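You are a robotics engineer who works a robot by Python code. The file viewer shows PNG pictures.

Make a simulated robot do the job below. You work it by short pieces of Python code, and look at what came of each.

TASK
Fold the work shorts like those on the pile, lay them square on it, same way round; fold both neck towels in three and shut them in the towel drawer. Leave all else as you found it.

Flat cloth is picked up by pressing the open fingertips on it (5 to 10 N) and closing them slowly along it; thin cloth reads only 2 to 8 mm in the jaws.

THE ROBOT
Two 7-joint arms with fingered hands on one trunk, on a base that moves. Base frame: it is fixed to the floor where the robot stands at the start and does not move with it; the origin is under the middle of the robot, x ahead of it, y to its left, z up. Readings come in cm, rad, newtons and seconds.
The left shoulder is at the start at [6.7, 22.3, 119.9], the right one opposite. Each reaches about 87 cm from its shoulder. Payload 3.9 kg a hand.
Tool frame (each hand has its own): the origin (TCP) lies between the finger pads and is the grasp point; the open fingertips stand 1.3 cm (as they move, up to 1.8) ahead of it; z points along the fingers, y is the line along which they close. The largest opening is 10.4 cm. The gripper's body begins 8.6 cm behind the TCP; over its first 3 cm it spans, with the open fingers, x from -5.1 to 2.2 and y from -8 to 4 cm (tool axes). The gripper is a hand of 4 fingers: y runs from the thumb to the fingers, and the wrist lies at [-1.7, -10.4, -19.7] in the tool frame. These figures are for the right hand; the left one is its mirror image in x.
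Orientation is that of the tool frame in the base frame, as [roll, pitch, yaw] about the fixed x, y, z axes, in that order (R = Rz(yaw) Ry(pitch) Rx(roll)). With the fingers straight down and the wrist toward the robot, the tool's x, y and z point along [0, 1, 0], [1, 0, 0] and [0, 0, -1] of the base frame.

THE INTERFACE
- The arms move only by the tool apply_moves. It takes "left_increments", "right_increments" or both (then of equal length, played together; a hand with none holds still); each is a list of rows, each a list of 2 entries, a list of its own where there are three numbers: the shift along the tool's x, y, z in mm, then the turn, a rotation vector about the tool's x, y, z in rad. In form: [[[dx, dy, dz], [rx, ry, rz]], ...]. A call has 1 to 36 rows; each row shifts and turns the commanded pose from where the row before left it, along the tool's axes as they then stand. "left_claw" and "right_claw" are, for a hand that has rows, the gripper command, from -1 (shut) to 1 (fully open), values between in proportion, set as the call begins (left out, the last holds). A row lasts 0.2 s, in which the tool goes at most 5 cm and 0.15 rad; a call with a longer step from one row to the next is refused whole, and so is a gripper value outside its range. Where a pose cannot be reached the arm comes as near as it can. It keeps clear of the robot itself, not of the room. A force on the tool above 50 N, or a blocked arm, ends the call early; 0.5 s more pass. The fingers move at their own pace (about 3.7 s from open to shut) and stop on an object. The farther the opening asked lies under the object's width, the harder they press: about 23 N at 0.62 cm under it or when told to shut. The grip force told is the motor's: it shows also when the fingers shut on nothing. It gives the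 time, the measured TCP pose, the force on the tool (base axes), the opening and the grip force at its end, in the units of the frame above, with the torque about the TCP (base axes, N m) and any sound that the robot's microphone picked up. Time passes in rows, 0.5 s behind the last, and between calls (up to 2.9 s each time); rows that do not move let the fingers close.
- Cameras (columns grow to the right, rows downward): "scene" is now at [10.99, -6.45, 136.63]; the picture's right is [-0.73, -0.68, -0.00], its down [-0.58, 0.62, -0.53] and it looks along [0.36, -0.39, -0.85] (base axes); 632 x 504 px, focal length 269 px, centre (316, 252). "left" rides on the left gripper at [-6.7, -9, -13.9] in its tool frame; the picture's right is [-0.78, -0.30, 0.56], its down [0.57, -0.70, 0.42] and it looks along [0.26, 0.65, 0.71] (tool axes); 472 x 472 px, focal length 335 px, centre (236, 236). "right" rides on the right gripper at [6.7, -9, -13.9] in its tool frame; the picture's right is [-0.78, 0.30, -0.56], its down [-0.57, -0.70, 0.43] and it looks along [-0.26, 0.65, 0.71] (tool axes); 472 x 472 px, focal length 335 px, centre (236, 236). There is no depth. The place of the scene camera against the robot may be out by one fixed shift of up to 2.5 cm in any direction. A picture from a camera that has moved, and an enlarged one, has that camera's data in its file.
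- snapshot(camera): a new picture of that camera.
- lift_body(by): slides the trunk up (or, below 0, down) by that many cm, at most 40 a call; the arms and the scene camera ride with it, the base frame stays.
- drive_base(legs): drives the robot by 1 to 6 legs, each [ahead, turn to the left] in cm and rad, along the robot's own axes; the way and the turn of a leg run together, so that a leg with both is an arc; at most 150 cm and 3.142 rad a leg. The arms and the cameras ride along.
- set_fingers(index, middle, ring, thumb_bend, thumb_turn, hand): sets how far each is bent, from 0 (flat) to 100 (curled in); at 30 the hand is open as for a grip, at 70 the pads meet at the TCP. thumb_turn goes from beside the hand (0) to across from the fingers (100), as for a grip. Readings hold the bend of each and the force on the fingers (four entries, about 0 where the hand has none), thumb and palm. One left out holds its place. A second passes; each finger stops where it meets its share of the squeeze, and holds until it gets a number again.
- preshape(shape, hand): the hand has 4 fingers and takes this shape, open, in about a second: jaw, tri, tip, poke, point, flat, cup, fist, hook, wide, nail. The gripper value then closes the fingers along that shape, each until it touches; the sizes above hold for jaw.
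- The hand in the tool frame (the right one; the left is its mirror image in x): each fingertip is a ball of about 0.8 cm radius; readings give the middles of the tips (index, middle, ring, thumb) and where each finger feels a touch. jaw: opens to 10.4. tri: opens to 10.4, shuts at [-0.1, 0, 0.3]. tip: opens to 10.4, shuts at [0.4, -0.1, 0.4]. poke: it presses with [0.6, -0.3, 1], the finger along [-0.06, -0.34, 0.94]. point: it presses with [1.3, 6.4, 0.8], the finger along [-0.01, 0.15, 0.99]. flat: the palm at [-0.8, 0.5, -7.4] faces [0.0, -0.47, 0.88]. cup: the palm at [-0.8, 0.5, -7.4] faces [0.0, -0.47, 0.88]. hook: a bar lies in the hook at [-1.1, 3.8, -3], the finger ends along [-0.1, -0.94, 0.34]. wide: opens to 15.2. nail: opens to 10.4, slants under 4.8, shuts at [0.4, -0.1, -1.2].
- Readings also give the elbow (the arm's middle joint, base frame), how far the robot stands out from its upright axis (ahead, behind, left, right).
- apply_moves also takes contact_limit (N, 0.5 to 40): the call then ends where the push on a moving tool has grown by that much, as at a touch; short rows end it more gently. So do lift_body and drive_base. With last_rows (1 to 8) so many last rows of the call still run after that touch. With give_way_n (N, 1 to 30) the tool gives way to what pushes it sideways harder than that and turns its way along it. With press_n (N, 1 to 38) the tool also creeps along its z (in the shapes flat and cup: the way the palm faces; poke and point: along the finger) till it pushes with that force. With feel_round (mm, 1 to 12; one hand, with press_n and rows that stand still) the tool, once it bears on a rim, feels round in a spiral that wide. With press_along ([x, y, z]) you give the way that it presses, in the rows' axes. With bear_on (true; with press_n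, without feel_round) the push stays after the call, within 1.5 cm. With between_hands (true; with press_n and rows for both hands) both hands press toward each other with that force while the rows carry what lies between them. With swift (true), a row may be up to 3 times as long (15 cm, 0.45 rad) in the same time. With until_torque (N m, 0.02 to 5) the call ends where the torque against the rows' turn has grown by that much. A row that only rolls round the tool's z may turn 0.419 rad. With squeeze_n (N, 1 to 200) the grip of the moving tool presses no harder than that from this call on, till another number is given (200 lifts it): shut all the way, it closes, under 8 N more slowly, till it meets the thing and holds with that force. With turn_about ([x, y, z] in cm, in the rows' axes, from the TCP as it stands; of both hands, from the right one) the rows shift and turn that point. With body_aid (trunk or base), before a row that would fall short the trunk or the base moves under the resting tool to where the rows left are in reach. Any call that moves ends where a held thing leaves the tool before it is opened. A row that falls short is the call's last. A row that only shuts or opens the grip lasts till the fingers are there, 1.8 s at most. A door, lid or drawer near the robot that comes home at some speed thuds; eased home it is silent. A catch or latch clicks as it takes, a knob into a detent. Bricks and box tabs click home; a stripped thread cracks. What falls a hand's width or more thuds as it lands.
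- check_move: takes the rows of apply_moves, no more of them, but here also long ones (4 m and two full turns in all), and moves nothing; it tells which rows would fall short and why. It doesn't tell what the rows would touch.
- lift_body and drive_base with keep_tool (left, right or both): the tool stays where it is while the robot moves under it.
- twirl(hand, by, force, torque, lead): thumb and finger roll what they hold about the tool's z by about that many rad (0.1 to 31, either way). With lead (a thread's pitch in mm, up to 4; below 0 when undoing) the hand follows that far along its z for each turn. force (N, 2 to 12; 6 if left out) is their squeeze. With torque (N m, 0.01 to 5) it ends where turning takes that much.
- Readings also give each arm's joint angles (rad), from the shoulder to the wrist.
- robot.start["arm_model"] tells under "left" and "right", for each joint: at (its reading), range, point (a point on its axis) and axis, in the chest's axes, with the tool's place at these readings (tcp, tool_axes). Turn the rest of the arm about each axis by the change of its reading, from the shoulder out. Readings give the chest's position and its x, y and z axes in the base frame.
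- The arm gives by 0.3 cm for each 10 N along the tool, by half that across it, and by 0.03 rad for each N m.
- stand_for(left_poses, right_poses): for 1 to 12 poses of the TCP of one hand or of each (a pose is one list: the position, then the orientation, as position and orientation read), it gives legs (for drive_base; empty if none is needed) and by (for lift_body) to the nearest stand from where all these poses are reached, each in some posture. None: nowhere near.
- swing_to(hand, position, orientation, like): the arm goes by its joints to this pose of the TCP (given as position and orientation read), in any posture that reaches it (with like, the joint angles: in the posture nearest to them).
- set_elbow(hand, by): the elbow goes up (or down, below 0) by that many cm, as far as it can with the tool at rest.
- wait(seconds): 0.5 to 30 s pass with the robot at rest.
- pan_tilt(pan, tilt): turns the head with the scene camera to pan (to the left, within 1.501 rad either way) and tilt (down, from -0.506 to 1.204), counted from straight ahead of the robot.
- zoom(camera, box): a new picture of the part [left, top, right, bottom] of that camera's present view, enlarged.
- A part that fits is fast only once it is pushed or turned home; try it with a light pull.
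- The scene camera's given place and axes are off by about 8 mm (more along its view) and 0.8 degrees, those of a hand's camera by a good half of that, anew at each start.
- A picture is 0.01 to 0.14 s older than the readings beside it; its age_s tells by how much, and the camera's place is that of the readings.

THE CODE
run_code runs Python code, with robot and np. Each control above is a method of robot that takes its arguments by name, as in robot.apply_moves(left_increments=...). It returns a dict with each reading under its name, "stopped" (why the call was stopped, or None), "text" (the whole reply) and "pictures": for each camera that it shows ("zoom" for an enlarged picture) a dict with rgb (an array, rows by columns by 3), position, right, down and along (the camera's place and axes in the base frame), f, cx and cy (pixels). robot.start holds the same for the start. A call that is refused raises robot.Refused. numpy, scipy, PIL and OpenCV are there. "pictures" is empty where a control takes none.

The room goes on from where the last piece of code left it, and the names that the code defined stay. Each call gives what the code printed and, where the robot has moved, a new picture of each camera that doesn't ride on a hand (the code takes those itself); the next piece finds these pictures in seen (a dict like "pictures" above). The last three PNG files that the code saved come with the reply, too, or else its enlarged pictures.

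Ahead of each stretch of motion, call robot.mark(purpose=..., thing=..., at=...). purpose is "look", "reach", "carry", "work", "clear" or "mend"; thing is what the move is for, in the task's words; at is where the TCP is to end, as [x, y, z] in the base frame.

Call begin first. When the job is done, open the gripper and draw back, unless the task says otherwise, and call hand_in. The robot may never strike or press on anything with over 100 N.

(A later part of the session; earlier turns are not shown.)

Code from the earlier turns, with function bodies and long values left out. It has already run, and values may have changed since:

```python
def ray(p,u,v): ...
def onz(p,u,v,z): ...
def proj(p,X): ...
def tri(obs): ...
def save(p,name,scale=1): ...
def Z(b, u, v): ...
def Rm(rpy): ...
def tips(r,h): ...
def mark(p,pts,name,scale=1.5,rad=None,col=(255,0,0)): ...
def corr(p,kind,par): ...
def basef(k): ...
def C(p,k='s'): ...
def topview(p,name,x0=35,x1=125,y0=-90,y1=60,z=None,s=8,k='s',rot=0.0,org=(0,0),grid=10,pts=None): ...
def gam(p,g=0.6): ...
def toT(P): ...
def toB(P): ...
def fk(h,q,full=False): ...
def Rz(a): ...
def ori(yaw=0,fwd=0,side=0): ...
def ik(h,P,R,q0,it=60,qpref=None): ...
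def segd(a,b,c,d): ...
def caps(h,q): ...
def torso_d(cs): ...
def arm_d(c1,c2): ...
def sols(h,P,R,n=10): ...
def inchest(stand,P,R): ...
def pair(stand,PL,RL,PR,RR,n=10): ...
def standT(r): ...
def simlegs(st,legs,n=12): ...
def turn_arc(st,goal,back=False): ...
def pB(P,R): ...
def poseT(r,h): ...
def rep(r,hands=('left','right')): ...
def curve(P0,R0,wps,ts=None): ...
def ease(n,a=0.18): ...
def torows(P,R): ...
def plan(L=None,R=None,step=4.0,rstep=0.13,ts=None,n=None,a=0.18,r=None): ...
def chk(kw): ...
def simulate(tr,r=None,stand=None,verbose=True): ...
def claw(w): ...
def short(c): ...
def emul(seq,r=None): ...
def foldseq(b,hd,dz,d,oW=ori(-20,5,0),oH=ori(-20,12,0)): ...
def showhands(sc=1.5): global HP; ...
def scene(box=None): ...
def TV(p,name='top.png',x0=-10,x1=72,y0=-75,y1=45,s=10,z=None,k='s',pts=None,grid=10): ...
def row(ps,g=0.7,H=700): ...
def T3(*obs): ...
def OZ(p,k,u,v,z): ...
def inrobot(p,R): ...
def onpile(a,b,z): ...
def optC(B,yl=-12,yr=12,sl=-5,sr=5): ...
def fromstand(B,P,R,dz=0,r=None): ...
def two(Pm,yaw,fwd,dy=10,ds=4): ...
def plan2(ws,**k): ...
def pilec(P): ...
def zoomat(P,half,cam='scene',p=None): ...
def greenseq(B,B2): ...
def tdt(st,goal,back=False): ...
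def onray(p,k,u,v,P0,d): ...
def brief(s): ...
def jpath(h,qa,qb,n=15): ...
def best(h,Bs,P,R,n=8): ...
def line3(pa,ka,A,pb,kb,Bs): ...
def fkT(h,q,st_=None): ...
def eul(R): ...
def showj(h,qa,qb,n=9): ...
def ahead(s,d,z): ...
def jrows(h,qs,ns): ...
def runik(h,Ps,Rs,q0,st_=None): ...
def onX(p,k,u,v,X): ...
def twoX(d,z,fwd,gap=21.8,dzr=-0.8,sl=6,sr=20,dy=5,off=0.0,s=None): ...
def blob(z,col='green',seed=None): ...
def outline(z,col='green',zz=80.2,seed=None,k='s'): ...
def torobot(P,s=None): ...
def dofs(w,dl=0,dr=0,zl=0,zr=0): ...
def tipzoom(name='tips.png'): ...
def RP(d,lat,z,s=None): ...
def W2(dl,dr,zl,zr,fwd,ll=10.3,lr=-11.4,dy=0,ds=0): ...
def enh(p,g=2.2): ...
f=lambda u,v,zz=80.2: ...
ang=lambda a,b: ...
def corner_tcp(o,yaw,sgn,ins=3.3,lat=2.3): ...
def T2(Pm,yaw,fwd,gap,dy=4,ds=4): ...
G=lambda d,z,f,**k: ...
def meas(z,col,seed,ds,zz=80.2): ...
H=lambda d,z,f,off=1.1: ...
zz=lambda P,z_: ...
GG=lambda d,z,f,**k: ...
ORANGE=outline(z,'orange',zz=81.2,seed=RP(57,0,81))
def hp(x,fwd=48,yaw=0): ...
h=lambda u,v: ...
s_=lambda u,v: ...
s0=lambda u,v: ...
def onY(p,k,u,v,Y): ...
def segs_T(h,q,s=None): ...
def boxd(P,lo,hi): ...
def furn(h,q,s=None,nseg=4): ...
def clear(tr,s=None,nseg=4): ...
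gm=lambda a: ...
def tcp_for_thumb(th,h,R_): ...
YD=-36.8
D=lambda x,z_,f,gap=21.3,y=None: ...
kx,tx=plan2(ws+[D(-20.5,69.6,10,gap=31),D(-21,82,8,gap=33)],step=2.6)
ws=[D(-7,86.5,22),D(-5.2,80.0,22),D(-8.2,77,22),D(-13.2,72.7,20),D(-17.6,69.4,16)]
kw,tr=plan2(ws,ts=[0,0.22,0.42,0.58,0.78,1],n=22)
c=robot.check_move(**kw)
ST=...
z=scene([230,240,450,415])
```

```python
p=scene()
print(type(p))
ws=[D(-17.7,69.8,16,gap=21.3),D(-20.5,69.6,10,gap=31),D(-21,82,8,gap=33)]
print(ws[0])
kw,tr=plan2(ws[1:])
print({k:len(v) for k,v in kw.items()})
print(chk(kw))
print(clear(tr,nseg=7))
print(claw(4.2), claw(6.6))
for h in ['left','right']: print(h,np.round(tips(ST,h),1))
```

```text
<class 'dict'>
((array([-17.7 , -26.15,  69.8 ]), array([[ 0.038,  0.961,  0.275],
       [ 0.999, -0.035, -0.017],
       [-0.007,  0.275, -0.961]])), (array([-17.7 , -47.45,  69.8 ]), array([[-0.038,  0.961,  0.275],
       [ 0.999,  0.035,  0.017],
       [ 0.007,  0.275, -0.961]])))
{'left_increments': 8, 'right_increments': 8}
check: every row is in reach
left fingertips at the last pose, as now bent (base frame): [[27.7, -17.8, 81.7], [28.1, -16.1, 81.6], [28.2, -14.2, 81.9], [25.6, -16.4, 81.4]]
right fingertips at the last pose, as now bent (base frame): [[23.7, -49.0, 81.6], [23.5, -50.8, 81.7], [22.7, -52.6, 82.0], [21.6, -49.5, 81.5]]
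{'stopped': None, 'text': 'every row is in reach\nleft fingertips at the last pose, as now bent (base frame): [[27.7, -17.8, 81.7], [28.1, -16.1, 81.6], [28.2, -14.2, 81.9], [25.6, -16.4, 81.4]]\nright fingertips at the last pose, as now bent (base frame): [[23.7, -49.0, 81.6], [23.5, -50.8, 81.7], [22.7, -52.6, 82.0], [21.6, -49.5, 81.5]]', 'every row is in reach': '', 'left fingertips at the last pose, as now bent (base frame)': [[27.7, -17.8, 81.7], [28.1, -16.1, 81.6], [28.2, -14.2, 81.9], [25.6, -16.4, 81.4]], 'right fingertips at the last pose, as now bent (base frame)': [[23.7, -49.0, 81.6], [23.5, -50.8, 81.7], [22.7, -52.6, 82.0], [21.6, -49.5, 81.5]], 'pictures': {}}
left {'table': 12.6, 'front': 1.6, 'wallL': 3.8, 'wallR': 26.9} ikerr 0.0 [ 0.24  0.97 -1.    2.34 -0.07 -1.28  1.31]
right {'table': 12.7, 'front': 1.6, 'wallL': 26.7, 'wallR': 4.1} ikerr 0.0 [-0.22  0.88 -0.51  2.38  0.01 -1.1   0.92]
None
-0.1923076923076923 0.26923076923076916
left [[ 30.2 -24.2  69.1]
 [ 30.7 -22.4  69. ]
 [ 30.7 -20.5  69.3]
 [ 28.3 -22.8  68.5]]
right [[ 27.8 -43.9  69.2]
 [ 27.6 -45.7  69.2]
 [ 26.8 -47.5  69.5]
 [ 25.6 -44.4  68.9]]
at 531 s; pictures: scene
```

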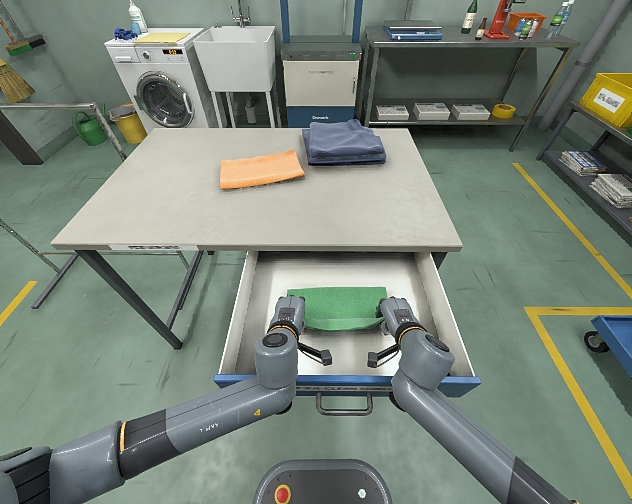

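```python
robot.mark(purpose='clear',thing='green neck towel',at=list(toB(np.array([-21,-20.3,82]))))
kw,tr=plan2([D(-17.9,69.9,16,gap=21.6)],n=2)
for k in kw: kw[k]=list(kw[k])+[[[0,0,0],[0,0,0]]]*5
ST=robot.apply_moves(**kw,left_claw=claw(4.2),right_claw=claw(4.2),contact_limit=12)
rep(ST)
showhands()
```

```text
t 532.7 stopped: None stand [-65.979 -32.576   0.565 116.14 ]
  left P [-17.92 -25.99  69.89] z [ 0.27 -0.01 -0.96] y [ 0.96 -0.04  0.27] F [-0.4 -0.9 -0.5] w 4.28 gf 0.0 ff [0.0, 0.0, 0.1, 0.0, 0.1, 0.0]
      q [0.223, 0.651, -1.162, 1.822, -0.499, -1.04, 1.501] elbow [-51.6   4.9  92.5]
  right P [-17.87 -47.61  69.84] z [ 0.28  0.01 -0.96] y [0.96 0.03 0.28] F [-0.1  0.7 -0.1] w 4.32 gf 0.0 ff [0.0, 0.1, 0.0, 0.1, 0.1, 0.0]
      q [-0.204, 0.522, -0.672, 1.885, -0.517, -0.752, 1.07] elbow [-62.6 -67.5  90.3]
  > left joints allow a turn about the tool's z of: [4.712, -1.222]
  > right joints allow a turn about the tool's z of: [0.873, -6.109]
at 533 s; pictures: scene, hands.png
```

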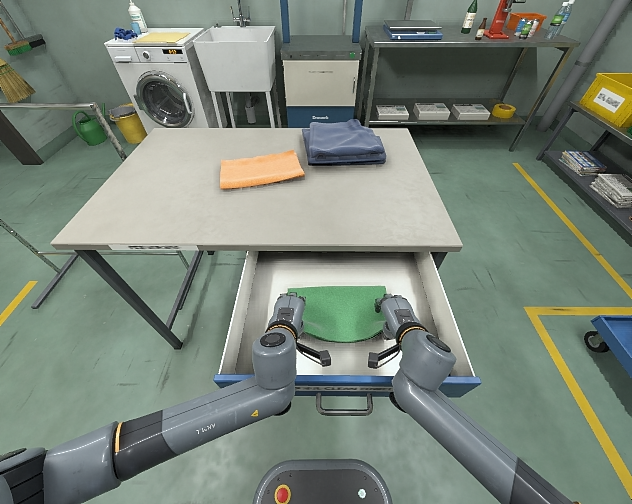

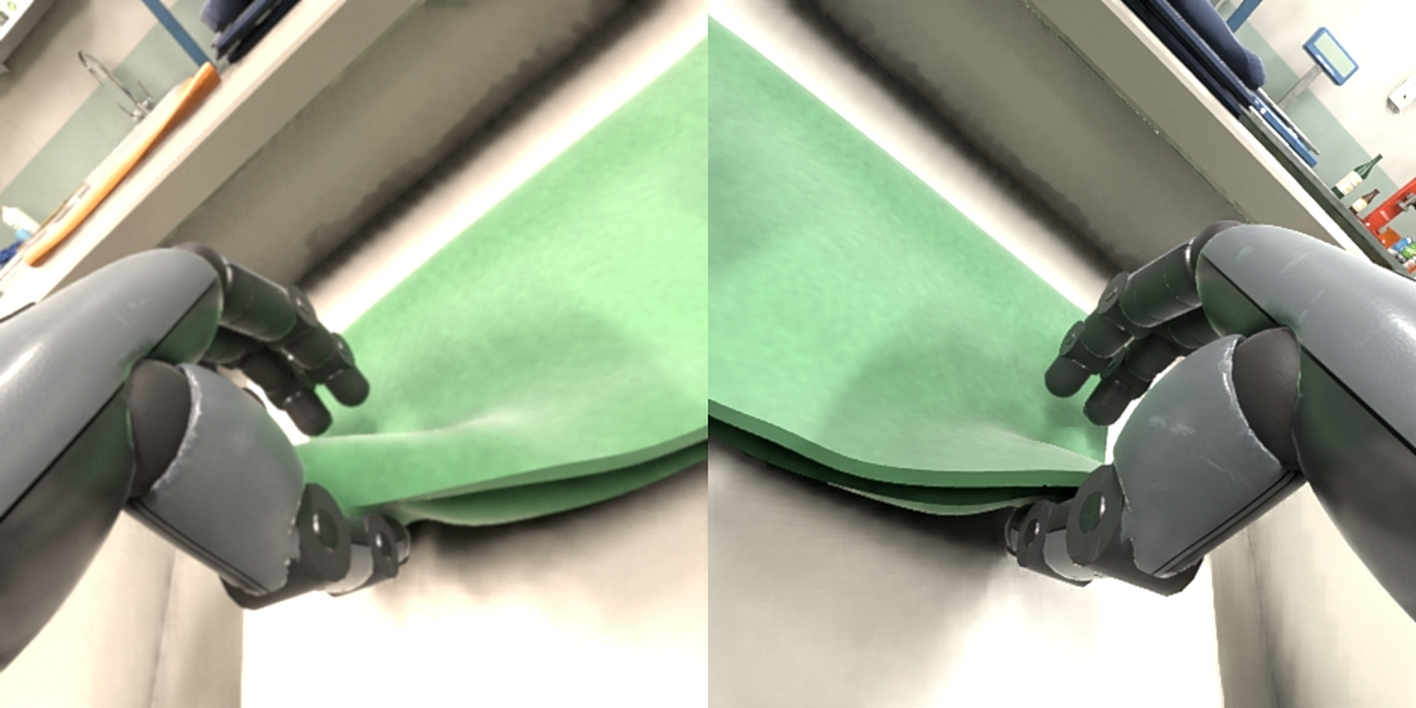

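```python
kw,tr=plan2([D(-20.5,69.8,10,gap=31)],step=1.2)
print({k:len(v) for k,v in kw.items()})
ST=robot.apply_moves(**kw,contact_limit=10)
rep(ST)
showhands()
```

```text
{'left_increments': 5, 'right_increments': 5}
t 535.5 stopped: None stand [-65.981 -32.556   0.559 116.11 ]
  left P [-20.52 -21.33  69.82] z [ 0.18 -0.02 -0.98] y [ 0.98 -0.03  0.18] F [-0.3 -0.8 -0.3] w 4.28 gf 0.1 ff [0.0, 0.1, 0.0, 0.0, 0.0, 0.0]
      q [0.166, 0.808, -1.126, 1.963, -0.37, -1.026, 1.461] elbow [-53.4   8.8  94.8]
  right P [-20.42 -52.28  69.82] z [ 0.17  0.02 -0.99] y [0.98 0.04 0.17] F [-0.1  0.7  0.1] w 4.3 gf 0.1 ff [0.0, 0.0, 0.0, 0.0, 0.1, 0.1]
      q [-0.248, 0.693, -0.632, 2.004, -0.29, -0.792, 1.005] elbow [-63.5 -71.8  93. ]
  > left joints allow a turn about the tool's z of: [6.283, -1.92]
  > right joints allow a turn about the tool's z of: [1.571, -1.047]
at 536 s; pictures: scene, hands.png
```

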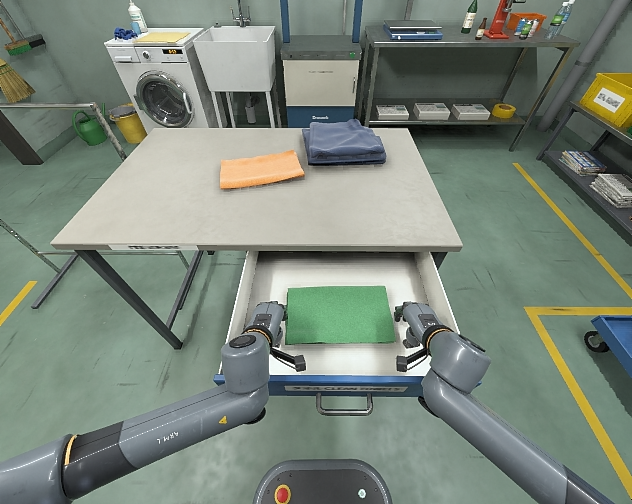

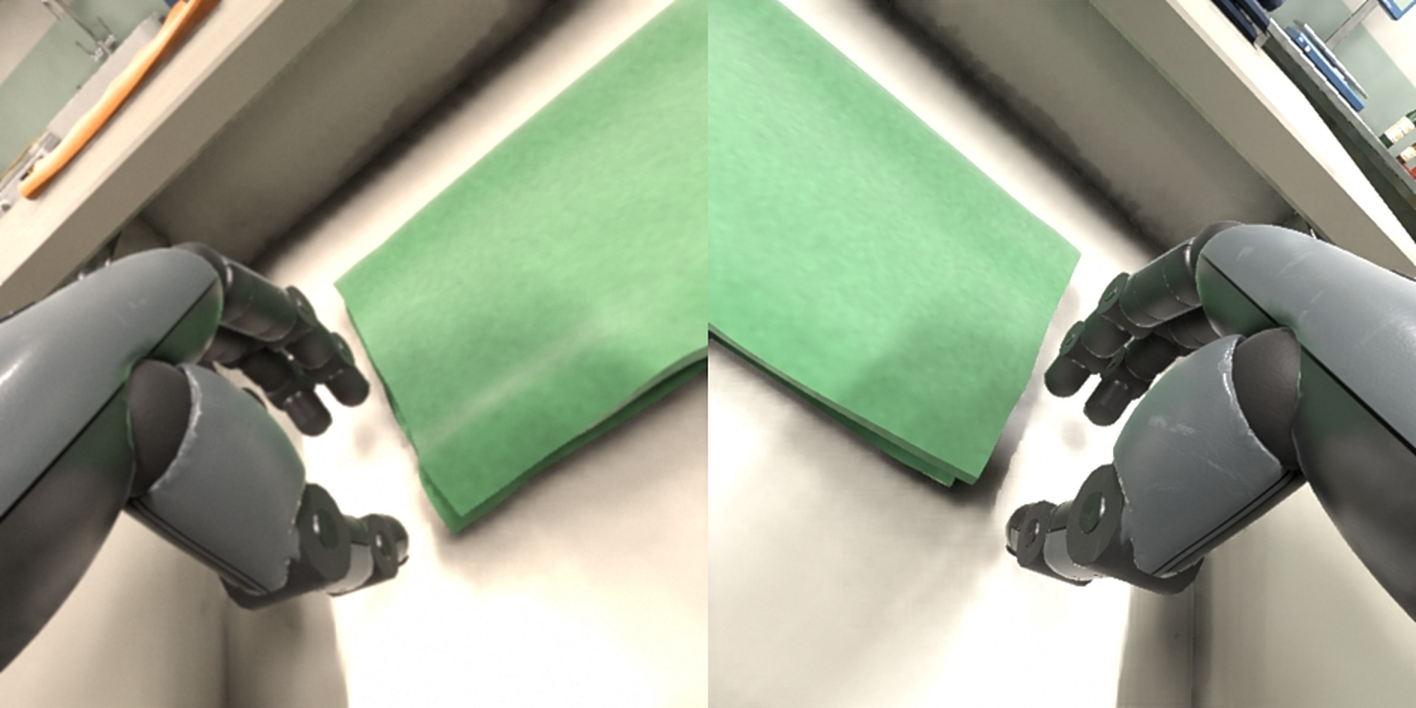

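```python
print(ST['text'][:2500])
p=robot.snapshot(camera='scene')
print(p.keys())
import inspect
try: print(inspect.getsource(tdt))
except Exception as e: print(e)
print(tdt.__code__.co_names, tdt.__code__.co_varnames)
print(np.round(ORANGE[::max(1,len(ORANGE)//20)],1))
```

```text
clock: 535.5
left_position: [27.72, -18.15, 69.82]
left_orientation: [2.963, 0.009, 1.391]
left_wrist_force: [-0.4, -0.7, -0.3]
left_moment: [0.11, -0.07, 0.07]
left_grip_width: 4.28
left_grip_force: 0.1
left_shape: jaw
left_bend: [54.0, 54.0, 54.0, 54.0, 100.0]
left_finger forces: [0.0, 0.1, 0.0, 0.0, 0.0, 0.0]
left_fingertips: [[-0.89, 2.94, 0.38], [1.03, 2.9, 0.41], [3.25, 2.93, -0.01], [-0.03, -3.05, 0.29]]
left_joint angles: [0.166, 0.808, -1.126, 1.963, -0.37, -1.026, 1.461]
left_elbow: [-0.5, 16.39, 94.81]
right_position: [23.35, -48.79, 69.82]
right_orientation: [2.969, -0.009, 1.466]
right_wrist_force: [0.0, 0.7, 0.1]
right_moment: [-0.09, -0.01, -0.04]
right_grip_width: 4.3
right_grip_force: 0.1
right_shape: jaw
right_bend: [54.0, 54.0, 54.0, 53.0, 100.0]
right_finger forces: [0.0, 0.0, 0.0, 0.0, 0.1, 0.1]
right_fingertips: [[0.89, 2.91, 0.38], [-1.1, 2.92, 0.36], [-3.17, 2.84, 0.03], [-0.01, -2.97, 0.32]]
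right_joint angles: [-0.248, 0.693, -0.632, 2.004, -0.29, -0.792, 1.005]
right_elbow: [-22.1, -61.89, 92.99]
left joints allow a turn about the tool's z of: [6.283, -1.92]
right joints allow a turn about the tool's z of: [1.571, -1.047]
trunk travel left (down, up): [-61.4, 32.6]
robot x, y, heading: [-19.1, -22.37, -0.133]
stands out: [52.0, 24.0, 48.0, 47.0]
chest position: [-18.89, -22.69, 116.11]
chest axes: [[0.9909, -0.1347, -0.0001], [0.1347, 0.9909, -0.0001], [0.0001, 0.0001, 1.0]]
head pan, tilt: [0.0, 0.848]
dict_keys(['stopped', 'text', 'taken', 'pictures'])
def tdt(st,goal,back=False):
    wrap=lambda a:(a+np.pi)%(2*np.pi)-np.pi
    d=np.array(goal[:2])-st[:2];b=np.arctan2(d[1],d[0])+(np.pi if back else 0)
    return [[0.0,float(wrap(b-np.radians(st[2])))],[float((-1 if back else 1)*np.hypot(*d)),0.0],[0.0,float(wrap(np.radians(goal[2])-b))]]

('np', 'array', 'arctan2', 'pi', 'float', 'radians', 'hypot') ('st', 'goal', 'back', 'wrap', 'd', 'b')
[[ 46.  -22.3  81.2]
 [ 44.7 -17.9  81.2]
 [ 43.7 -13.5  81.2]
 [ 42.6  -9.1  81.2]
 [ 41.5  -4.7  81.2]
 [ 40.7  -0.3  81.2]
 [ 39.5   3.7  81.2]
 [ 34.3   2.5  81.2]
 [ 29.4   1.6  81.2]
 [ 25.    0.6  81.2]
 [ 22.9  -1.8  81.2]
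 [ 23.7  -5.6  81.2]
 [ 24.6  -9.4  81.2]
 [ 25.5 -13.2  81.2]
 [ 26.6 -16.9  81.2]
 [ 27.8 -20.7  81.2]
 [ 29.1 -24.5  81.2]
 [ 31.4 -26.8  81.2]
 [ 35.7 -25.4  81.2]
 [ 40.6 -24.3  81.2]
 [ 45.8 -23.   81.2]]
at 536 s; pictures: none, as the robot has not moved
```

```python
import inspect
p=scene()
for n,(u,v,z) in {'rack foot near':(33,307,1),'rack foot far':(77,255,1),'rack post base':(57,270,2),'drawer corner L':(214,378,76.4),'drawer corner R':(481,380,76.4),'table leg foot':(178,346,0)}.items():
    print(n,OZ(p,'s',u,v,z))
for z in [40,60,80,100,120]: print(z,OZ(p,'s',0,219,z),OZ(p,'s',95,105,z),OZ(p,'s',0,106,z))
z1=scene([200,250,480,473])
save(z1['rgb'],'z1.png')
```

```text
rack foot near [ 25.2 127.1   1. ]
rack foot far [ 63.4 125.1   1. ]
rack post base [ 50.4 129.1   2. ]
drawer corner L [-33.9 -10.5  76.4]
drawer corner R [-34.2 -63.3  76.4]
table leg foot [ 3.6 39.2  0. ]
40 [ 54.5 133.8  40. ] [206.9 167.6  40. ] [205.3 251.8  40. ]
60 [32.  98.3 60. ] [151.5 124.9  60. ] [150.3 191.   60. ]
80 [ 9.4 62.9 80. ] [96.2 82.1 80. ] [ 95.3 130.1  80. ]
100 [-13.2  27.4 100. ] [ 40.9  39.4 100. ] [ 40.3  69.3 100. ]
120 [-35.7  -8.1 120. ] [-14.5  -3.3 120. ] [-14.7   8.4 120. ]
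at 536 s; pictures: z1.png
```

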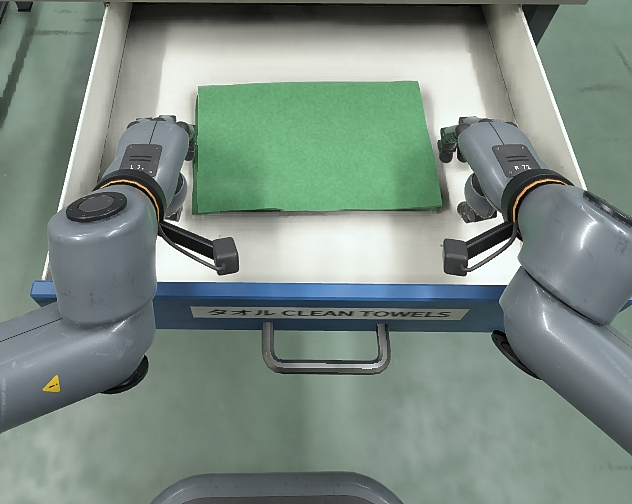

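```python
ws=[D(-19.3,80,10,gap=30),D(-13,90,14,gap=23)]
kw,tr=plan2(ws)
print(len(kw['left_increments']));print(chk(kw)['text'][:60] if False else '');c=robot.check_move(**kw);print(c['text'][:200]);clear(tr,nseg=7);simulate(tr)
for st in [(-39,15,0),(-39,15,-8),(-39,13,-10),(-37,15,-12),(-41,12,-8)]:
  Bs=np.array([*st,116.1])
  for yaw in [14,0]:
    for fwd in [5,12]:
        Pm=np.array([34.5,-10.8,82.5]);v=np.array([-np.sin(np.radians(14)),np.cos(np.radians(14)),0])
        (a,RL),(b,RR)=T2(Pm,yaw,fwd,19)
        o=[]
        for h,P,R_ in (('left',Pm+9.5*v,RL),('right',Pm-9.5*v,RR)):
            q,e=ik(h,*inchest(Bs,P,R_),np.array(ST[h+'_joint angles']),200)
            o.append((round(float(e),2),q.round(2).tolist()))
        print(st,yaw,fwd,o)
```

```text
7

every row is in reach
left fingertips at the last pose, as now bent (base frame): [[37.4, -24.5, 90.3], [37.7, -22.5, 90.2], [38.0, -20.4, 90.6], [31.9, -22.6, 88.9]]
right fingertips at the last pose
left {'table': 13.4, 'front': 2.3, 'wallL': 4.0, 'wallR': 32.0} ikerr 0.0 [ 0.51  0.76 -0.95  2.22  0.03 -1.43  1.22]
right {'table': 13.4, 'front': 2.4, 'wallL': 31.8, 'wallR': 4.3} ikerr 0.0 [ 0.15  0.73 -0.56  2.3   0.05 -1.31  0.9 ]
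ik err 0.0 arm-arm 3.9 torso L,R 10.4 11.6 {'left': array([ 0.511,  0.759, -0.948,  2.221,  0.034, -1.426,  1.222]), 'right': array([ 0.149,  0.733, -0.563,  2.3  ,  0.051, -1.31 ,  0.895])}
(-39, 15, 0) 14 5 [(0.24, [1.54, -0.31, -2.23, 0.36, 1.55, -0.8, 1.53]), (0.02, [0.93, 0.85, -0.85, 0.92, 1.46, -0.73, -0.23])]
(-39, 15, 0) 14 12 [(0.03, [1.27, -0.36, -1.16, 0.25, 0.23, -0.9, 1.49]), (0.01, [0.89, 0.94, -0.93, 1.05, 1.53, -0.54, -0.21])]
(-39, 15, 0) 0 5 [(0.01, [1.22, -0.2, -1.04, 0.49, 0.38, -0.88, 1.12]), (0.0, [0.8, 0.8, -0.7, 1.07, 0.99, -0.76, 0.25])]
(-39, 15, 0) 0 12 [(0.03, [1.11, -0.14, -1.07, 0.66, 0.15, -0.89, 1.26]), (0.0, [0.71, 0.85, -0.7, 1.17, 0.88, -0.62, 0.35])]
(-39, 15, -8) 14 5 [(0.01, [1.08, -0.03, -0.96, 0.74, 0.18, -1.17, 1.4]), (0.04, [1.2, 0.47, -0.86, 0.4, 1.56, -0.78, -0.54])]
(-39, 15, -8) 14 12 [(0.01, [1.03, -0.02, -0.99, 0.79, 0.01, -1.16, 1.48]), (0.01, [1.06, 0.65, -0.95, 0.77, 1.58, -0.6, -0.39])]
(-39, 15, -8) 0 5 [(0.0, [1.04, 0.09, -1.0, 0.9, 0.28, -1.05, 1.19]), (0.02, [1.0, 0.56, -0.78, 0.8, 1.03, -0.74, 0.12])]
(-39, 15, -8) 0 12 [(0.0, [0.98, 0.11, -1.02, 0.97, 0.1, -1.03, 1.29]), (0.01, [0.9, 0.63, -0.79, 0.96, 0.93, -0.61, 0.24])]
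(-39, 13, -10) 14 5 [(0.0, [1.0, 0.1, -0.94, 0.94, 0.16, -1.23, 1.4]), (0.18, [1.24, 0.39, -0.93, 0.36, 1.59, -0.75, -0.51])]
(-39, 13, -10) 14 12 [(0.0, [0.95, 0.1, -0.97, 0.97, -0.0, -1.22, 1.47]), (0.01, [1.08, 0.57, -0.95, 0.75, 1.51, -0.6, -0.34])]
(-39, 13, -10) 0 5 [(0.0, [0.97, 0.21, -0.98, 1.06, 0.28, -1.1, 1.2]), (0.03, [1.03, 0.48, -0.79, 0.77, 0.99, -0.74, 0.15])]
(-39, 13, -10) 0 12 [(0.02, [0.91, 0.23, -1.0, 1.12, 0.09, -1.07, 1.29]), (0.01, [0.93, 0.55, -0.81, 0.93, 0.87, -0.62, 0.27])]
(-37, 15, -12) 14 5 [(0.0, [0.95, 0.12, -0.93, 1.02, 0.12, -1.3, 1.43]), (0.02, [1.15, 0.48, -0.89, 0.6, 1.48, -0.77, -0.4])]
(-37, 15, -12) 14 12 [(0.0, [0.91, 0.11, -0.96, 1.05, -0.04, -1.29, 1.49]), (0.0, [1.06, 0.61, -0.97, 0.83, 1.52, -0.6, -0.33])]
(-37, 15, -12) 0 5 [(0.02, [0.93, 0.23, -0.97, 1.15, 0.23, -1.17, 1.24]), (0.01, [1.0, 0.52, -0.8, 0.86, 1.0, -0.75, 0.15])]
(-37, 15, -12) 0 12 [(0.01, [0.87, 0.24, -0.99, 1.19, 0.05, -1.13, 1.32]), (0.0, [0.91, 0.58, -0.81, 1.0, 0.89, -0.62, 0.26])]
(-41, 12, -8) 14 5 [(0.01, [1.08, 0.04, -0.95, 0.77, 0.21, -1.14, 1.36]), (1.87, [1.16, 0.52, -1.02, 0.62, 1.55, -0.7, -0.31])]
(-41, 12, -8) 14 12 [(0.0, [1.02, 0.05, -0.98, 0.82, 0.04, -1.13, 1.45]), (0.01, [1.14, 0.5, -0.92, 0.56, 1.58, -0.62, -0.46])]
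(-41, 12, -8) 0 5 [(0.0, [1.04, 0.15, -0.99, 0.91, 0.33, -1.02, 1.15]), (0.01, [1.1, 0.43, -0.79, 0.6, 1.04, -0.71, 0.08])]
(-41, 12, -8) 0 12 [(0.0, [0.97, 0.18, -1.01, 0.98, 0.14, -0.99, 1.26]), (0.02, [0.97, 0.52, -0.8, 0.84, 0.9, -0.6, 0.24])]
at 536 s; pictures: scene
```

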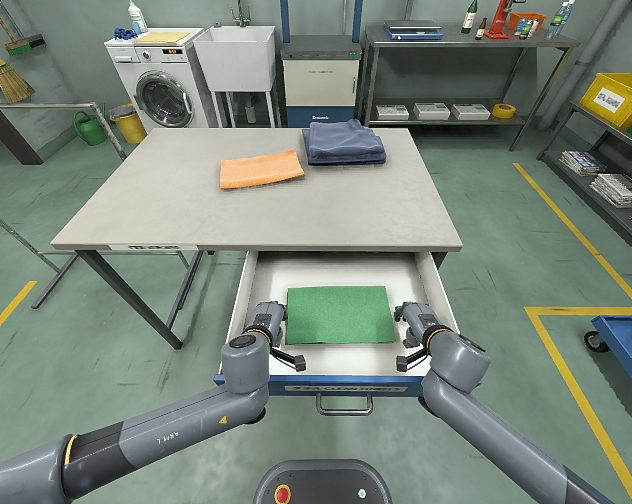

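```python
robot.mark(purpose='clear',thing='green neck towel',at=list(toB(ws[-1][0][0])))
ST=robot.apply_moves(**kw)
rep(ST)
def rollout(st,legs,n=40):
    x,y,a=st[0],st[1],np.radians(st[2]);out=[]
    for d,t in legs:
        for i in range(n):
            a+=t/n/2;x+=d/n*np.cos(a);y+=d/n*np.sin(a);a+=t/n/2;out.append((x,y,np.degrees(a)))
    return np.array(out)
def tsa(st,goal,R):
    # turn, straight, right arc
    hg=np.radians(goal[2]);c=np.array(goal[:2])+R*np.array([np.sin(hg),-np.cos(hg)])
    d=c-st[:2];Ld=np.hypot(*d);h=np.arctan2(d[1],d[0])+np.arcsin(R/Ld)
    return [[0.0,float(h-np.radians(st[2]))],[float(np.sqrt(Ld**2-R**2)),0.0],[float(R*(h-hg)),float(hg-h)]]
for R_ in [12,16,20,24]:
    legs=tsa(standT(ST),(-37,15,-8),R_);o=rollout(standT(ST),legs)
    print(R_,np.round(legs,2).tolist(),o[-1].round(1),np.hypot(o[:,0]+34.7,o[:,1]+10.3).min().round(1))
```

```text
t 538.1 stopped: None stand [-65.979 -32.576   0.559 116.14 ]
  left P [-12.92 -25.22  89.88] z [ 0.23 -0.02 -0.97] y [ 0.97 -0.03  0.24] F [-0.4 -0.9 -0.4] w 4.28 gf 0.0 ff [0.0, 0.0, 0.1, 0.0, 0.0, 0.0]
      q [0.513, 0.763, -0.946, 2.218, 0.044, -1.422, 1.223] elbow [-43.6   6.9  98. ]
  right P [-13.04 -48.42  89.99] z [ 0.24  0.02 -0.97] y [0.97 0.03 0.24] F [-0.   0.2  0. ] w 4.3 gf 0.0 ff [0.0, 0.0, 0.1, 0.1, 0.0, 0.1]
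      q [0.143, 0.726, -0.555, 2.3, 0.049, -1.311, 0.887] elbow [-52.  -72.6  94.1]
  > left joints allow a turn about the tool's z of: [4.538, -1.047]
  > right joints allow a turn about the tool's z of: [1.047, -4.363]
12 [[0.0, 1.18], [43.31, 0.0], [15.93, -1.33]] [-37.  15.  -8.] 20.7
16 [[0.0, 1.26], [38.3, 0.0], [22.49, -1.41]] [-37.  15.  -8.] 23.2
20 [[0.0, 1.36], [32.52, 0.0], [30.11, -1.51]] [-37.  15.  -8.] 25.4
24 [[0.0, 1.49], [25.46, 0.0], [39.45, -1.64]] [-37.  15.  -8.] 25.4
at 538 s; pictures: scene
```

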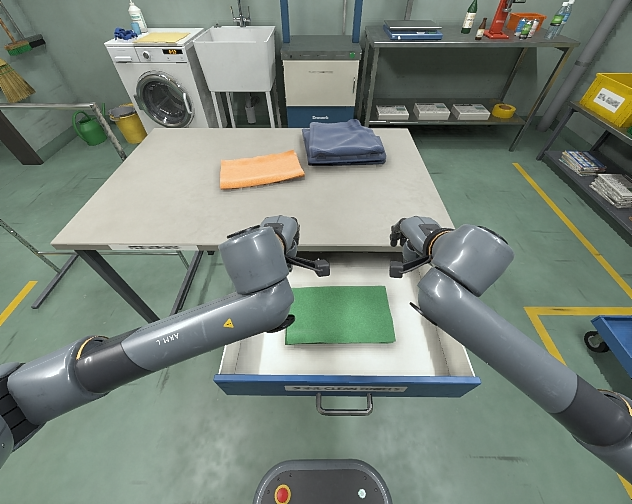

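```python
legs=tsa(standT(ST),(-37,15,-8),20)
robot.mark(purpose='reach',thing='orange neck towel',at=list(toB(np.array([32.3,-1.7,83]))))
ST=robot.drive_base(legs=legs)
rep(ST);print(ST['text'][:200])
```

```text
t 547.7 stopped: None stand [-36.303  14.36  -10.327 116.13 ]
  left P [17.21 11.6  89.83] z [ 0.23 -0.06 -0.97] y [ 0.95 -0.22  0.24] F [-0.4 -0.8 -0.3] w 4.28 gf 0.1 ff [0.0, 0.0, 0.0, 0.0, 0.1, 0.0]
      q [0.511, 0.763, -0.944, 2.217, 0.044, -1.422, 1.22] elbow [-6.9 48.9 97.9]
  right P [ 12.76 -11.13  89.93] z [ 0.24 -0.03 -0.97] y [ 0.96 -0.15  0.24] F [ 0.2  0.2 -0.1] w 4.3 gf 0.0 ff [0.1, 0.0, 0.0, 0.1, 0.0, 0.1]
      q [0.143, 0.723, -0.557, 2.299, 0.047, -1.309, 0.887] elbow [-30.1 -27.4  94. ]
  > cut short: leg 3
clock: 547.7
left_position: [69.8, 8.99, 89.83]
left_orientation: [2.904, 0.008, 1.199]
left_wrist_force: [-0.5, -0.7, -0.3]
left_moment: [0.09, -0.08, 0.08]
left_grip_width: 4.28
left_grip_force: 0.1
at 548 s; pictures: scene
```

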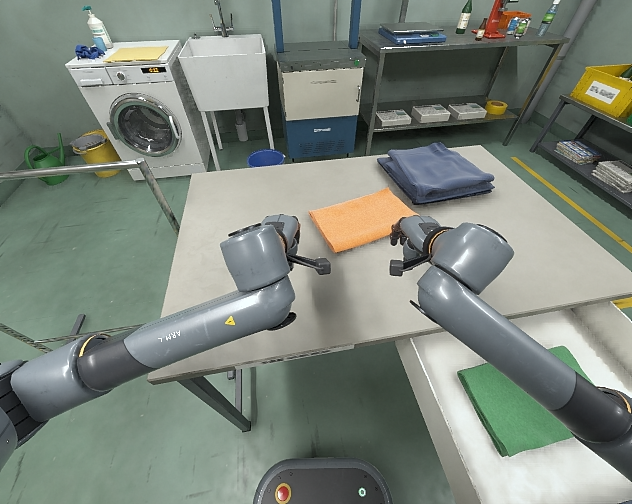

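```python
print(ST['text'][-700:])
p=scene()
TV(p,'top.png',x0=-40,x1=70,y0=-70,y1=45,s=8,z=81.2)
showhands()
```

```text
ight_moment: [-0.04, -0.01, 0.0]
right_grip_width: 4.3
right_grip_force: 0.0
right_shape: jaw
right_bend: [54.0, 54.0, 54.0, 53.0, 100.0]
right_finger forces: [0.1, 0.0, 0.0, 0.1, 0.0, 0.1]
right_fingertips: [[0.89, 2.91, 0.38], [-1.1, 2.92, 0.36], [-3.17, 2.84, 0.03], [-0.01, -2.97, 0.32]]
right_joint angles: [0.143, 0.723, -0.557, 2.299, 0.047, -1.309, 0.887]
right_elbow: [17.38, -22.79, 94.01]
trunk travel left (down, up): [-61.4, 32.6]
robot x, y, heading: [17.03, 19.23, -0.329]
stands out: [59.0, 24.0, 46.0, 48.0]
chest position: [17.25, 19.45, 116.13]
chest axes: [[0.9476, -0.3194, -0.0004], [0.3194, 0.9476, 0.0003], [0.0003, -0.0004, 1.0]]
head pan, tilt: [0.0, 0.848]
cut short: leg 3
at 548 s; pictures: top.png, hands.png
```

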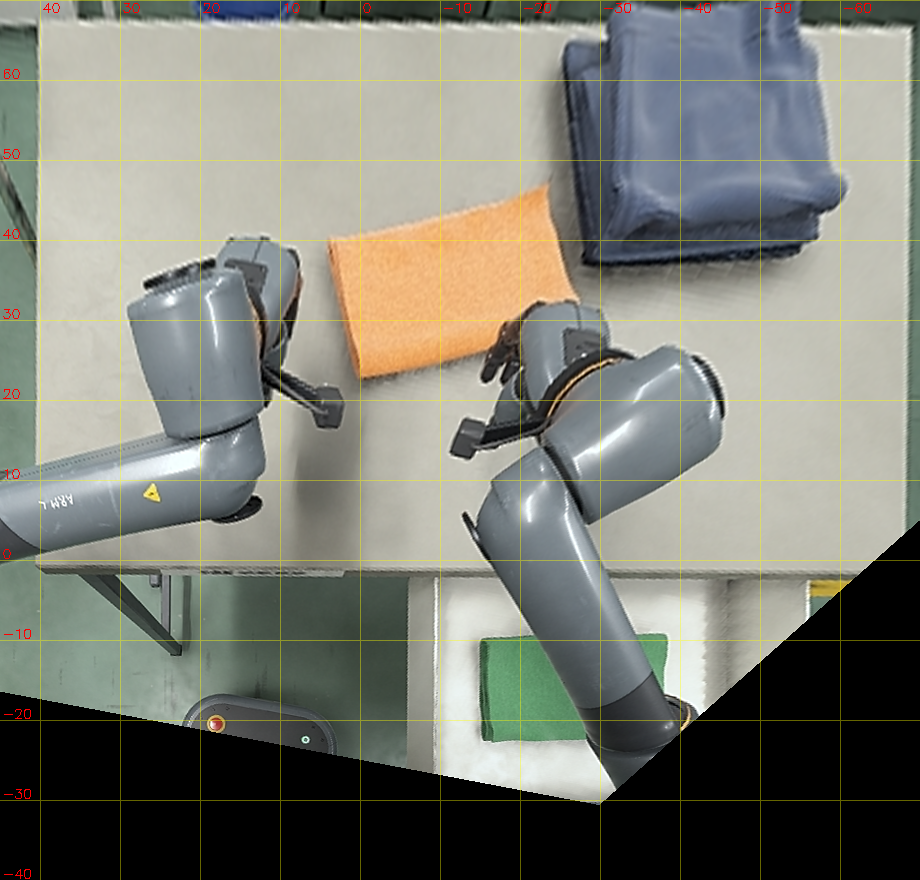

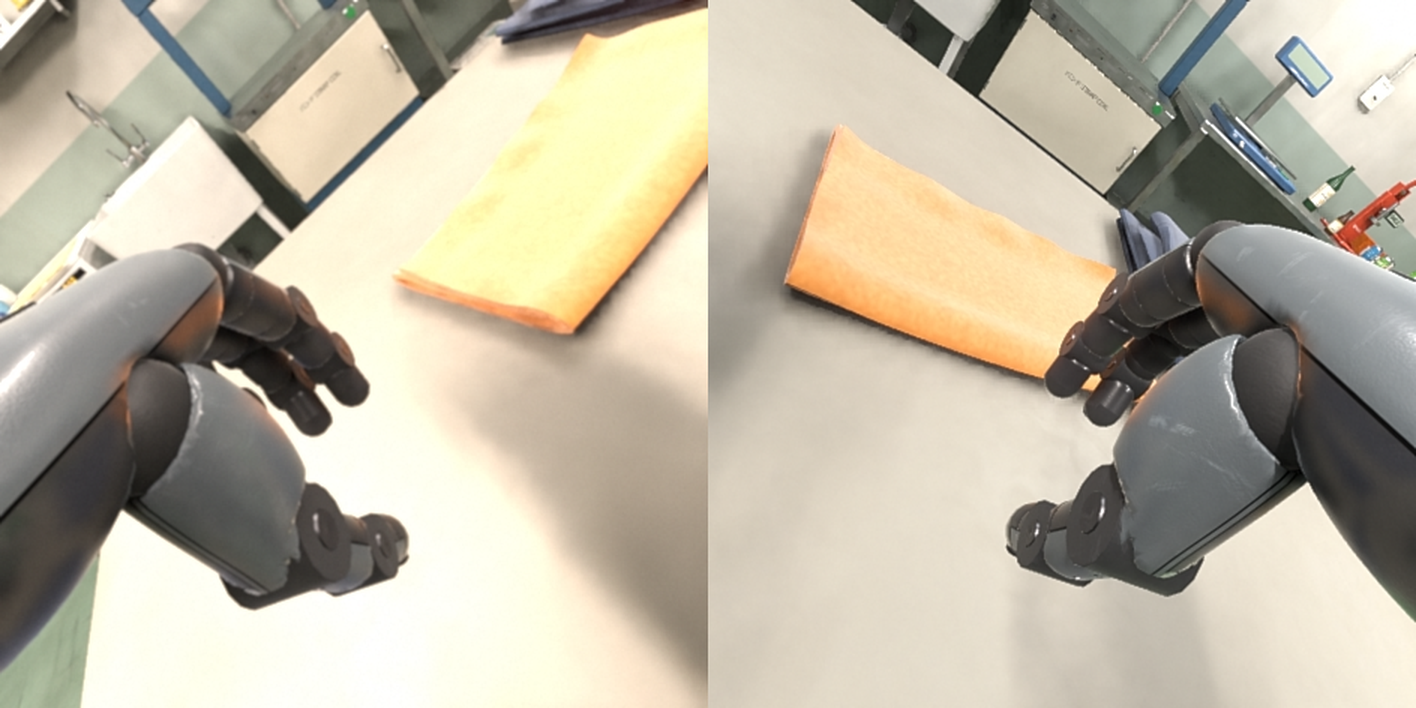

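```python
def PK(M,pyaw,z,hyaw,fwd=1,gap=18.6,ins=8.7):
    a=np.radians(pyaw);u=np.array([np.cos(a),np.sin(a),0]);v=np.array([-u[1],u[0],0])
    Pm=np.array([M[0],M[1],z])+u*ins
    (_,RL),(_,RR)=T2(Pm,hyaw,fwd,gap)
    return (Pm+v*gap/2,RL),(Pm-v*gap/2,RR)
M0=(26.3,-13.3);M1=(-5.5,15.0)
w0=PK(M0,14.5,83.2,3)
ws=[PK((22.5,-10.5),9,87.5,0,fwd=5,gap=19.5),w0]
kw,tr=plan2(ws)
print(len(kw['left_increments']));c=robot.check_move(**kw);print(c['text'][:100]);simulate(tr)
s=standT(ST)
seq=[(s,*w) for w in ws]+[(s,*PK(np.array(M0)*(1-t)+np.array(M1)*t,14.5*(1-t),82,3-14.5*t)) for t in [0.25,.5,.75,1]]
print(brief(emul(seq)))
print([np.round(w[0],1) for w in w0])
```

```text
9
every row is in reach
left fingertips at the last pose, as now bent (base frame): [[85.5, -8.2, 83.0
ik err 0.02 arm-arm 2.4 torso L,R 15.5 15.5 {'left': array([ 0.994,  0.186, -0.979,  1.093,  0.323, -1.219,  1.252]), 'right': array([ 0.982,  0.487, -0.624,  0.839,  0.948, -0.905,  0.024])}
every row is in reach
[array([32.4, -2.1, 83.2]), array([ 37.1, -20.1,  83.2])]
at 548 s; pictures: scene
```

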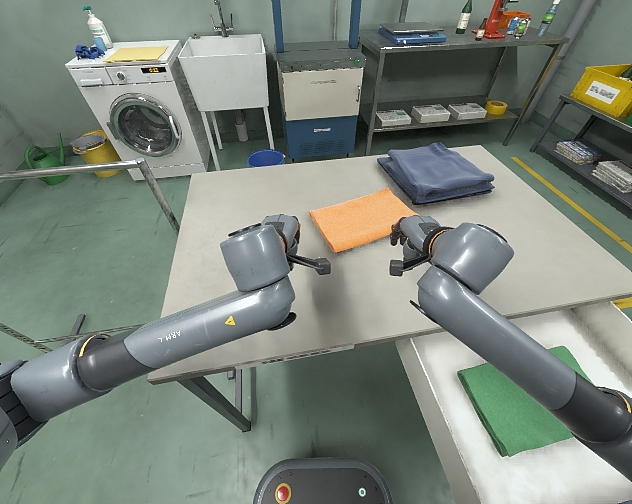

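```python
ws=[PK((22.5,-10.5),9,87.8,0,fwd=5,gap=19.5),PK(M0,14.5,83.6,3)]
kw,tr=plan2(ws)
robot.mark(purpose='reach',thing='orange neck towel',at=list(toB(w0[0][0])))
ST=robot.apply_moves(**kw)
rep(ST)
showhands()
z=zoomat([34,-11,81],70); save(z['rgb'],'z1.png')
```

```text
t 549.9 stopped: None stand [-36.329  14.397 -10.32  116.17 ]
  left P [32.36 -2.07 83.63] z [ 0.01 -0.07 -1.  ] y [ 1.   -0.02  0.02] F [-0.2 -0.6 -0.2] w 4.28 gf 0.1 ff [0.1, 0.0, 0.0, 0.0, 0.1, 0.0]
      q [0.993, 0.182, -0.963, 1.096, 0.318, -1.232, 1.239] elbow [  0.3  28.6 101.9]
  right P [ 37.03 -20.11  83.72] z [ 0.    0.07 -1.  ] y [0.99 0.12 0.01] F [-0.4  0.  -0.2] w 4.3 gf 0.1 ff [0.1, 0.0, 0.1, 0.0, 0.0, 0.0]
      q [0.983, 0.48, -0.597, 0.84, 0.932, -0.927, 0.017] elbow [ -8.2 -20.7 104.8]
  > left joints allow a turn about the tool's z of: [1.571, -0.698]
  > right joints allow a turn about the tool's z of: [0.698, -0.175]
at 550 s; pictures: scene, hands.png, z1.png
```

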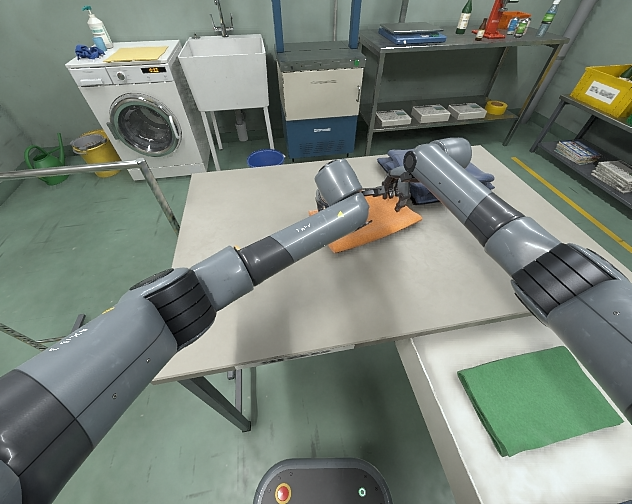

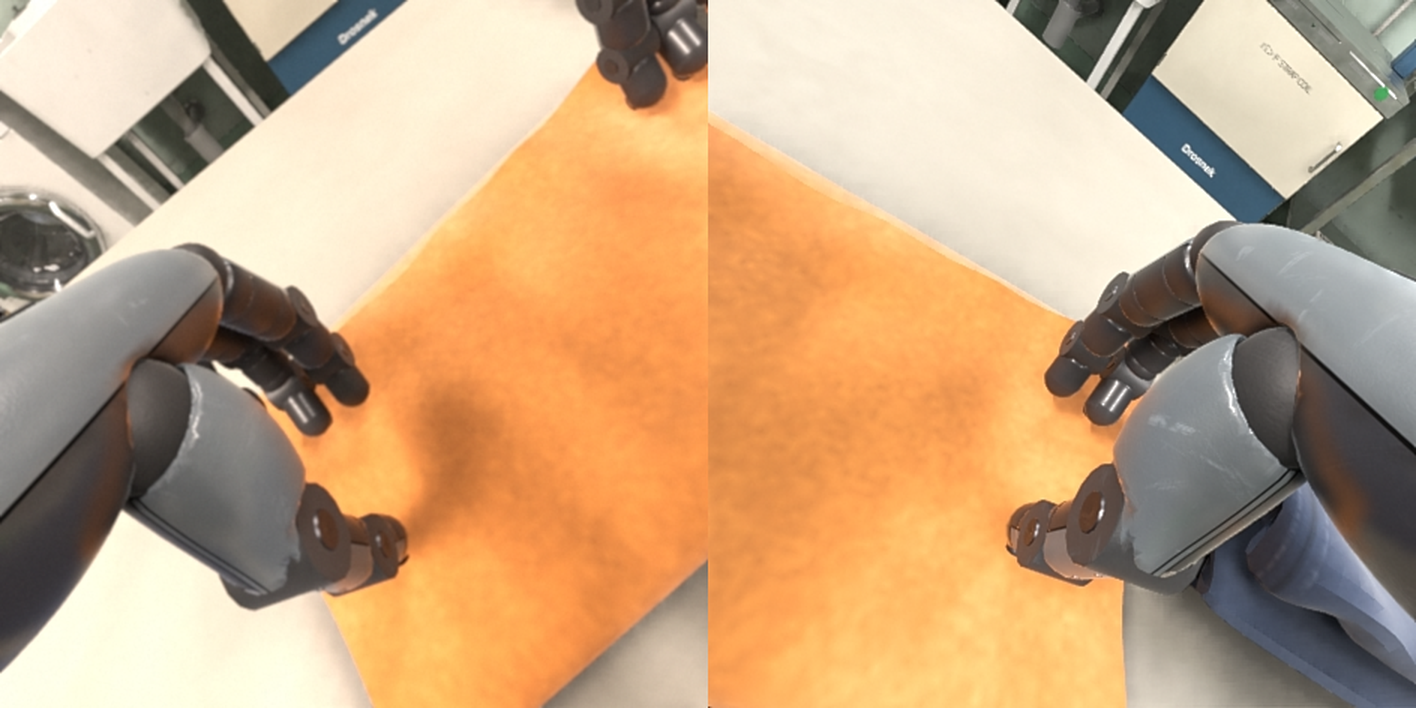

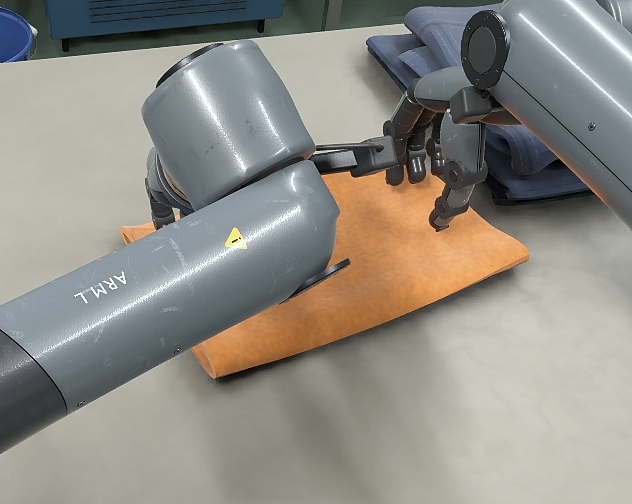

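```python
robot.mark(purpose='carry',thing='orange neck towel',at=list(toB(PK(M1,0,82,-11.5)[0][0])))
rows=[[[0,0,4.5],[0,0,0]]]*2+[[[0,0,0],[0,0,0]]]*4
ST=robot.apply_moves(left_increments=rows,right_increments=rows,press_n=4)
rep(ST)
showhands()
```

```text
t 551.6 stopped: None stand [-36.456  14.439 -10.327 116.15 ]
  left P [32.33 -2.19 82.07] z [ 0.02 -0.07 -1.  ] y [ 1.   -0.02  0.02] F [ 0.4 -0.6  3.6] w 4.16 gf 0.0 ff [0.0, 0.0, 0.0, 0.0, 0.0, 0.0]
      q [0.983, 0.164, -0.979, 1.054, 0.3, -1.19, 1.251] elbow [ -0.1  28.3 101.5]
  right P [ 37.05 -20.09  82.37] z [ 0.01  0.07 -1.  ] y [0.99 0.12 0.02] F [ 0.1 -0.1  3.7] w 4.28 gf 0.1 ff [0.0, 0.0, 0.0, 0.0, 0.1, 0.0]
      q [0.983, 0.459, -0.602, 0.794, 0.93, -0.89, -0.002] elbow [ -8.1 -20.2 104.6]
  > left joints allow a turn about the tool's z of: [1.396, -0.698]
  > right joints allow a turn about the tool's z of: [0.698, -0.175]
at 552 s; pictures: scene, hands.png
```

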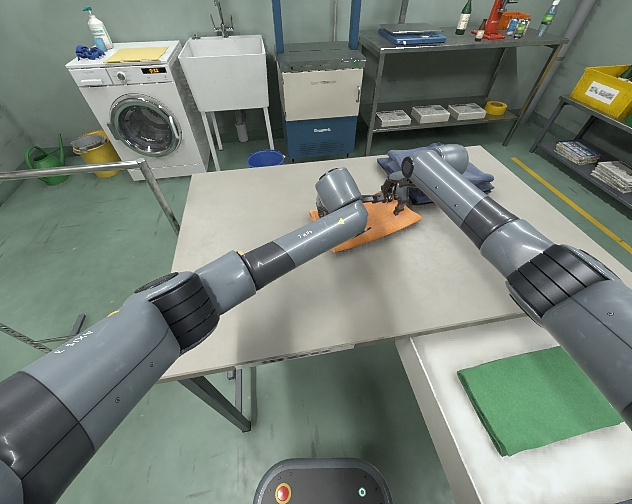

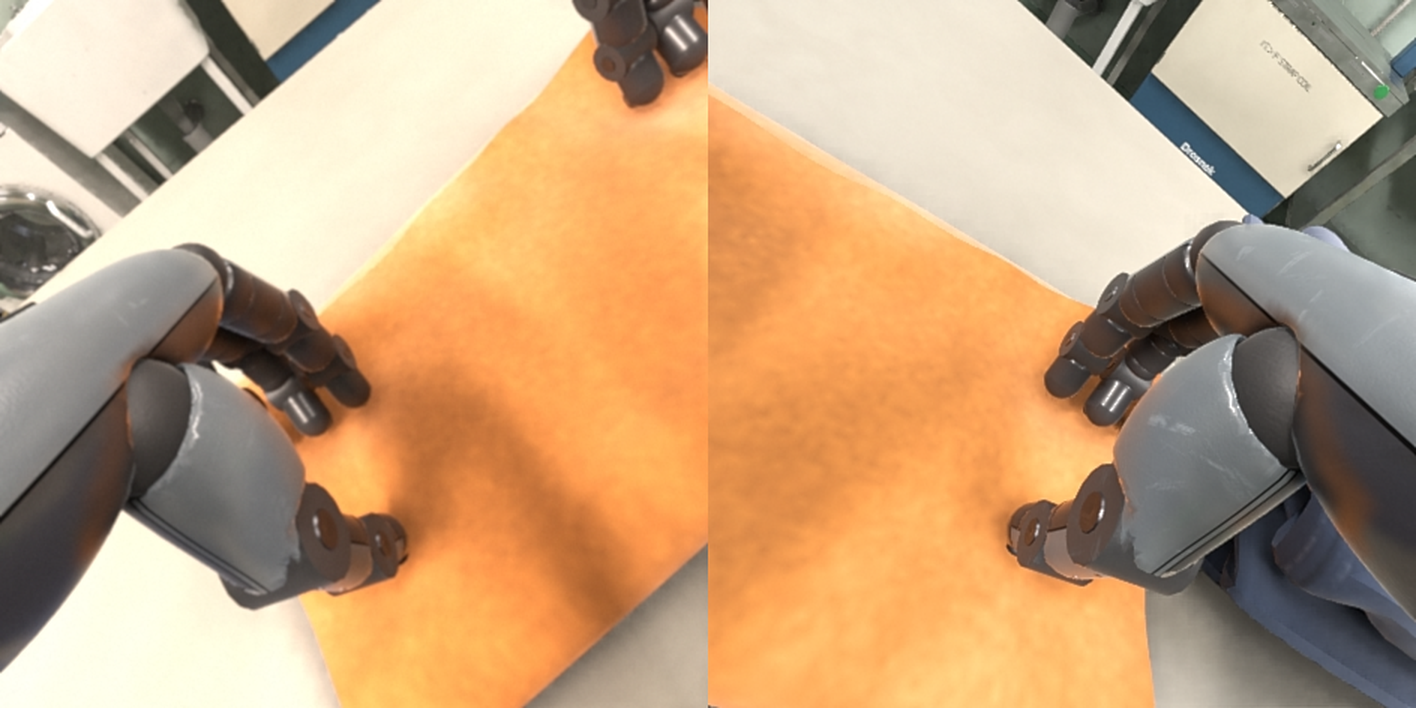

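```python
zl,zr=poseT(ST,'left')[0][2],poseT(ST,'right')[0][2]
def PKz(M,py,hy):
    (a,RL),(b,RR)=PK(M,py,82,hy);a[2]=zl;b[2]=zr;return (a,RL),(b,RR)
ws=[PKz((13.5,0.5),7,-4.5),PKz((2.5,13.0),0,-11.5)]
kw,tr=plan2(ws,step=2.2)
print(len(kw['left_increments']));c=robot.check_move(**kw);print(c['text'][:30]);simulate(tr)
assert 'every row' in c['text']
ST=robot.apply_moves(**kw,press_n=4)
rep(ST)
showhands()
p=scene();TV(p,'top.png',x0=-15,x1=45,y0=-20,y1=45,s=12,z=81.2,grid=5)
```

```text
18
every row is in reach
left fin
ik err 0.04 arm-arm 2.2 torso L,R 15.2 7.9 {'left': array([ 0.117,  1.062, -0.751,  2.367,  0.242, -1.158,  1.117]), 'right': array([ 0.3  ,  0.429, -0.877,  2.079, -0.014, -1.481,  1.03 ])}
t 555.7 stopped: None stand [-36.408  14.385 -10.332 116.19 ]
  left P [11.29 22.1  81.83] z [ 0.   -0.08 -1.  ] y [ 0.96 -0.26  0.02] F [ 0.6 -2.1  7.3] w 4.1 gf 0.0 ff [0.0, 0.1, 0.0, 0.0, 0.0, 0.0]
      q [0.077, 1.009, -0.717, 2.356, 0.222, -1.166, 1.079] elbow [-17.2  57.3  99.3]
  right P [11.19  3.65 82.52] z [ 0.03  0.06 -1.  ] y [ 0.99 -0.13  0.02] F [ 0.7 -0.4  3.5] w 4.22 gf 0.0 ff [0.0, 0.1, 0.0, 0.0, 0.0, 0.0]
      q [0.278, 0.401, -0.859, 2.079, -0.035, -1.485, 0.995] elbow [-24.8 -19.2  90.3]
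  > left joints allow a turn about the tool's z of: [4.363, -1.047]
  > right joints allow a turn about the tool's z of: [0.873, -4.363]
at 556 s; pictures: scene, hands.png, top.png
```

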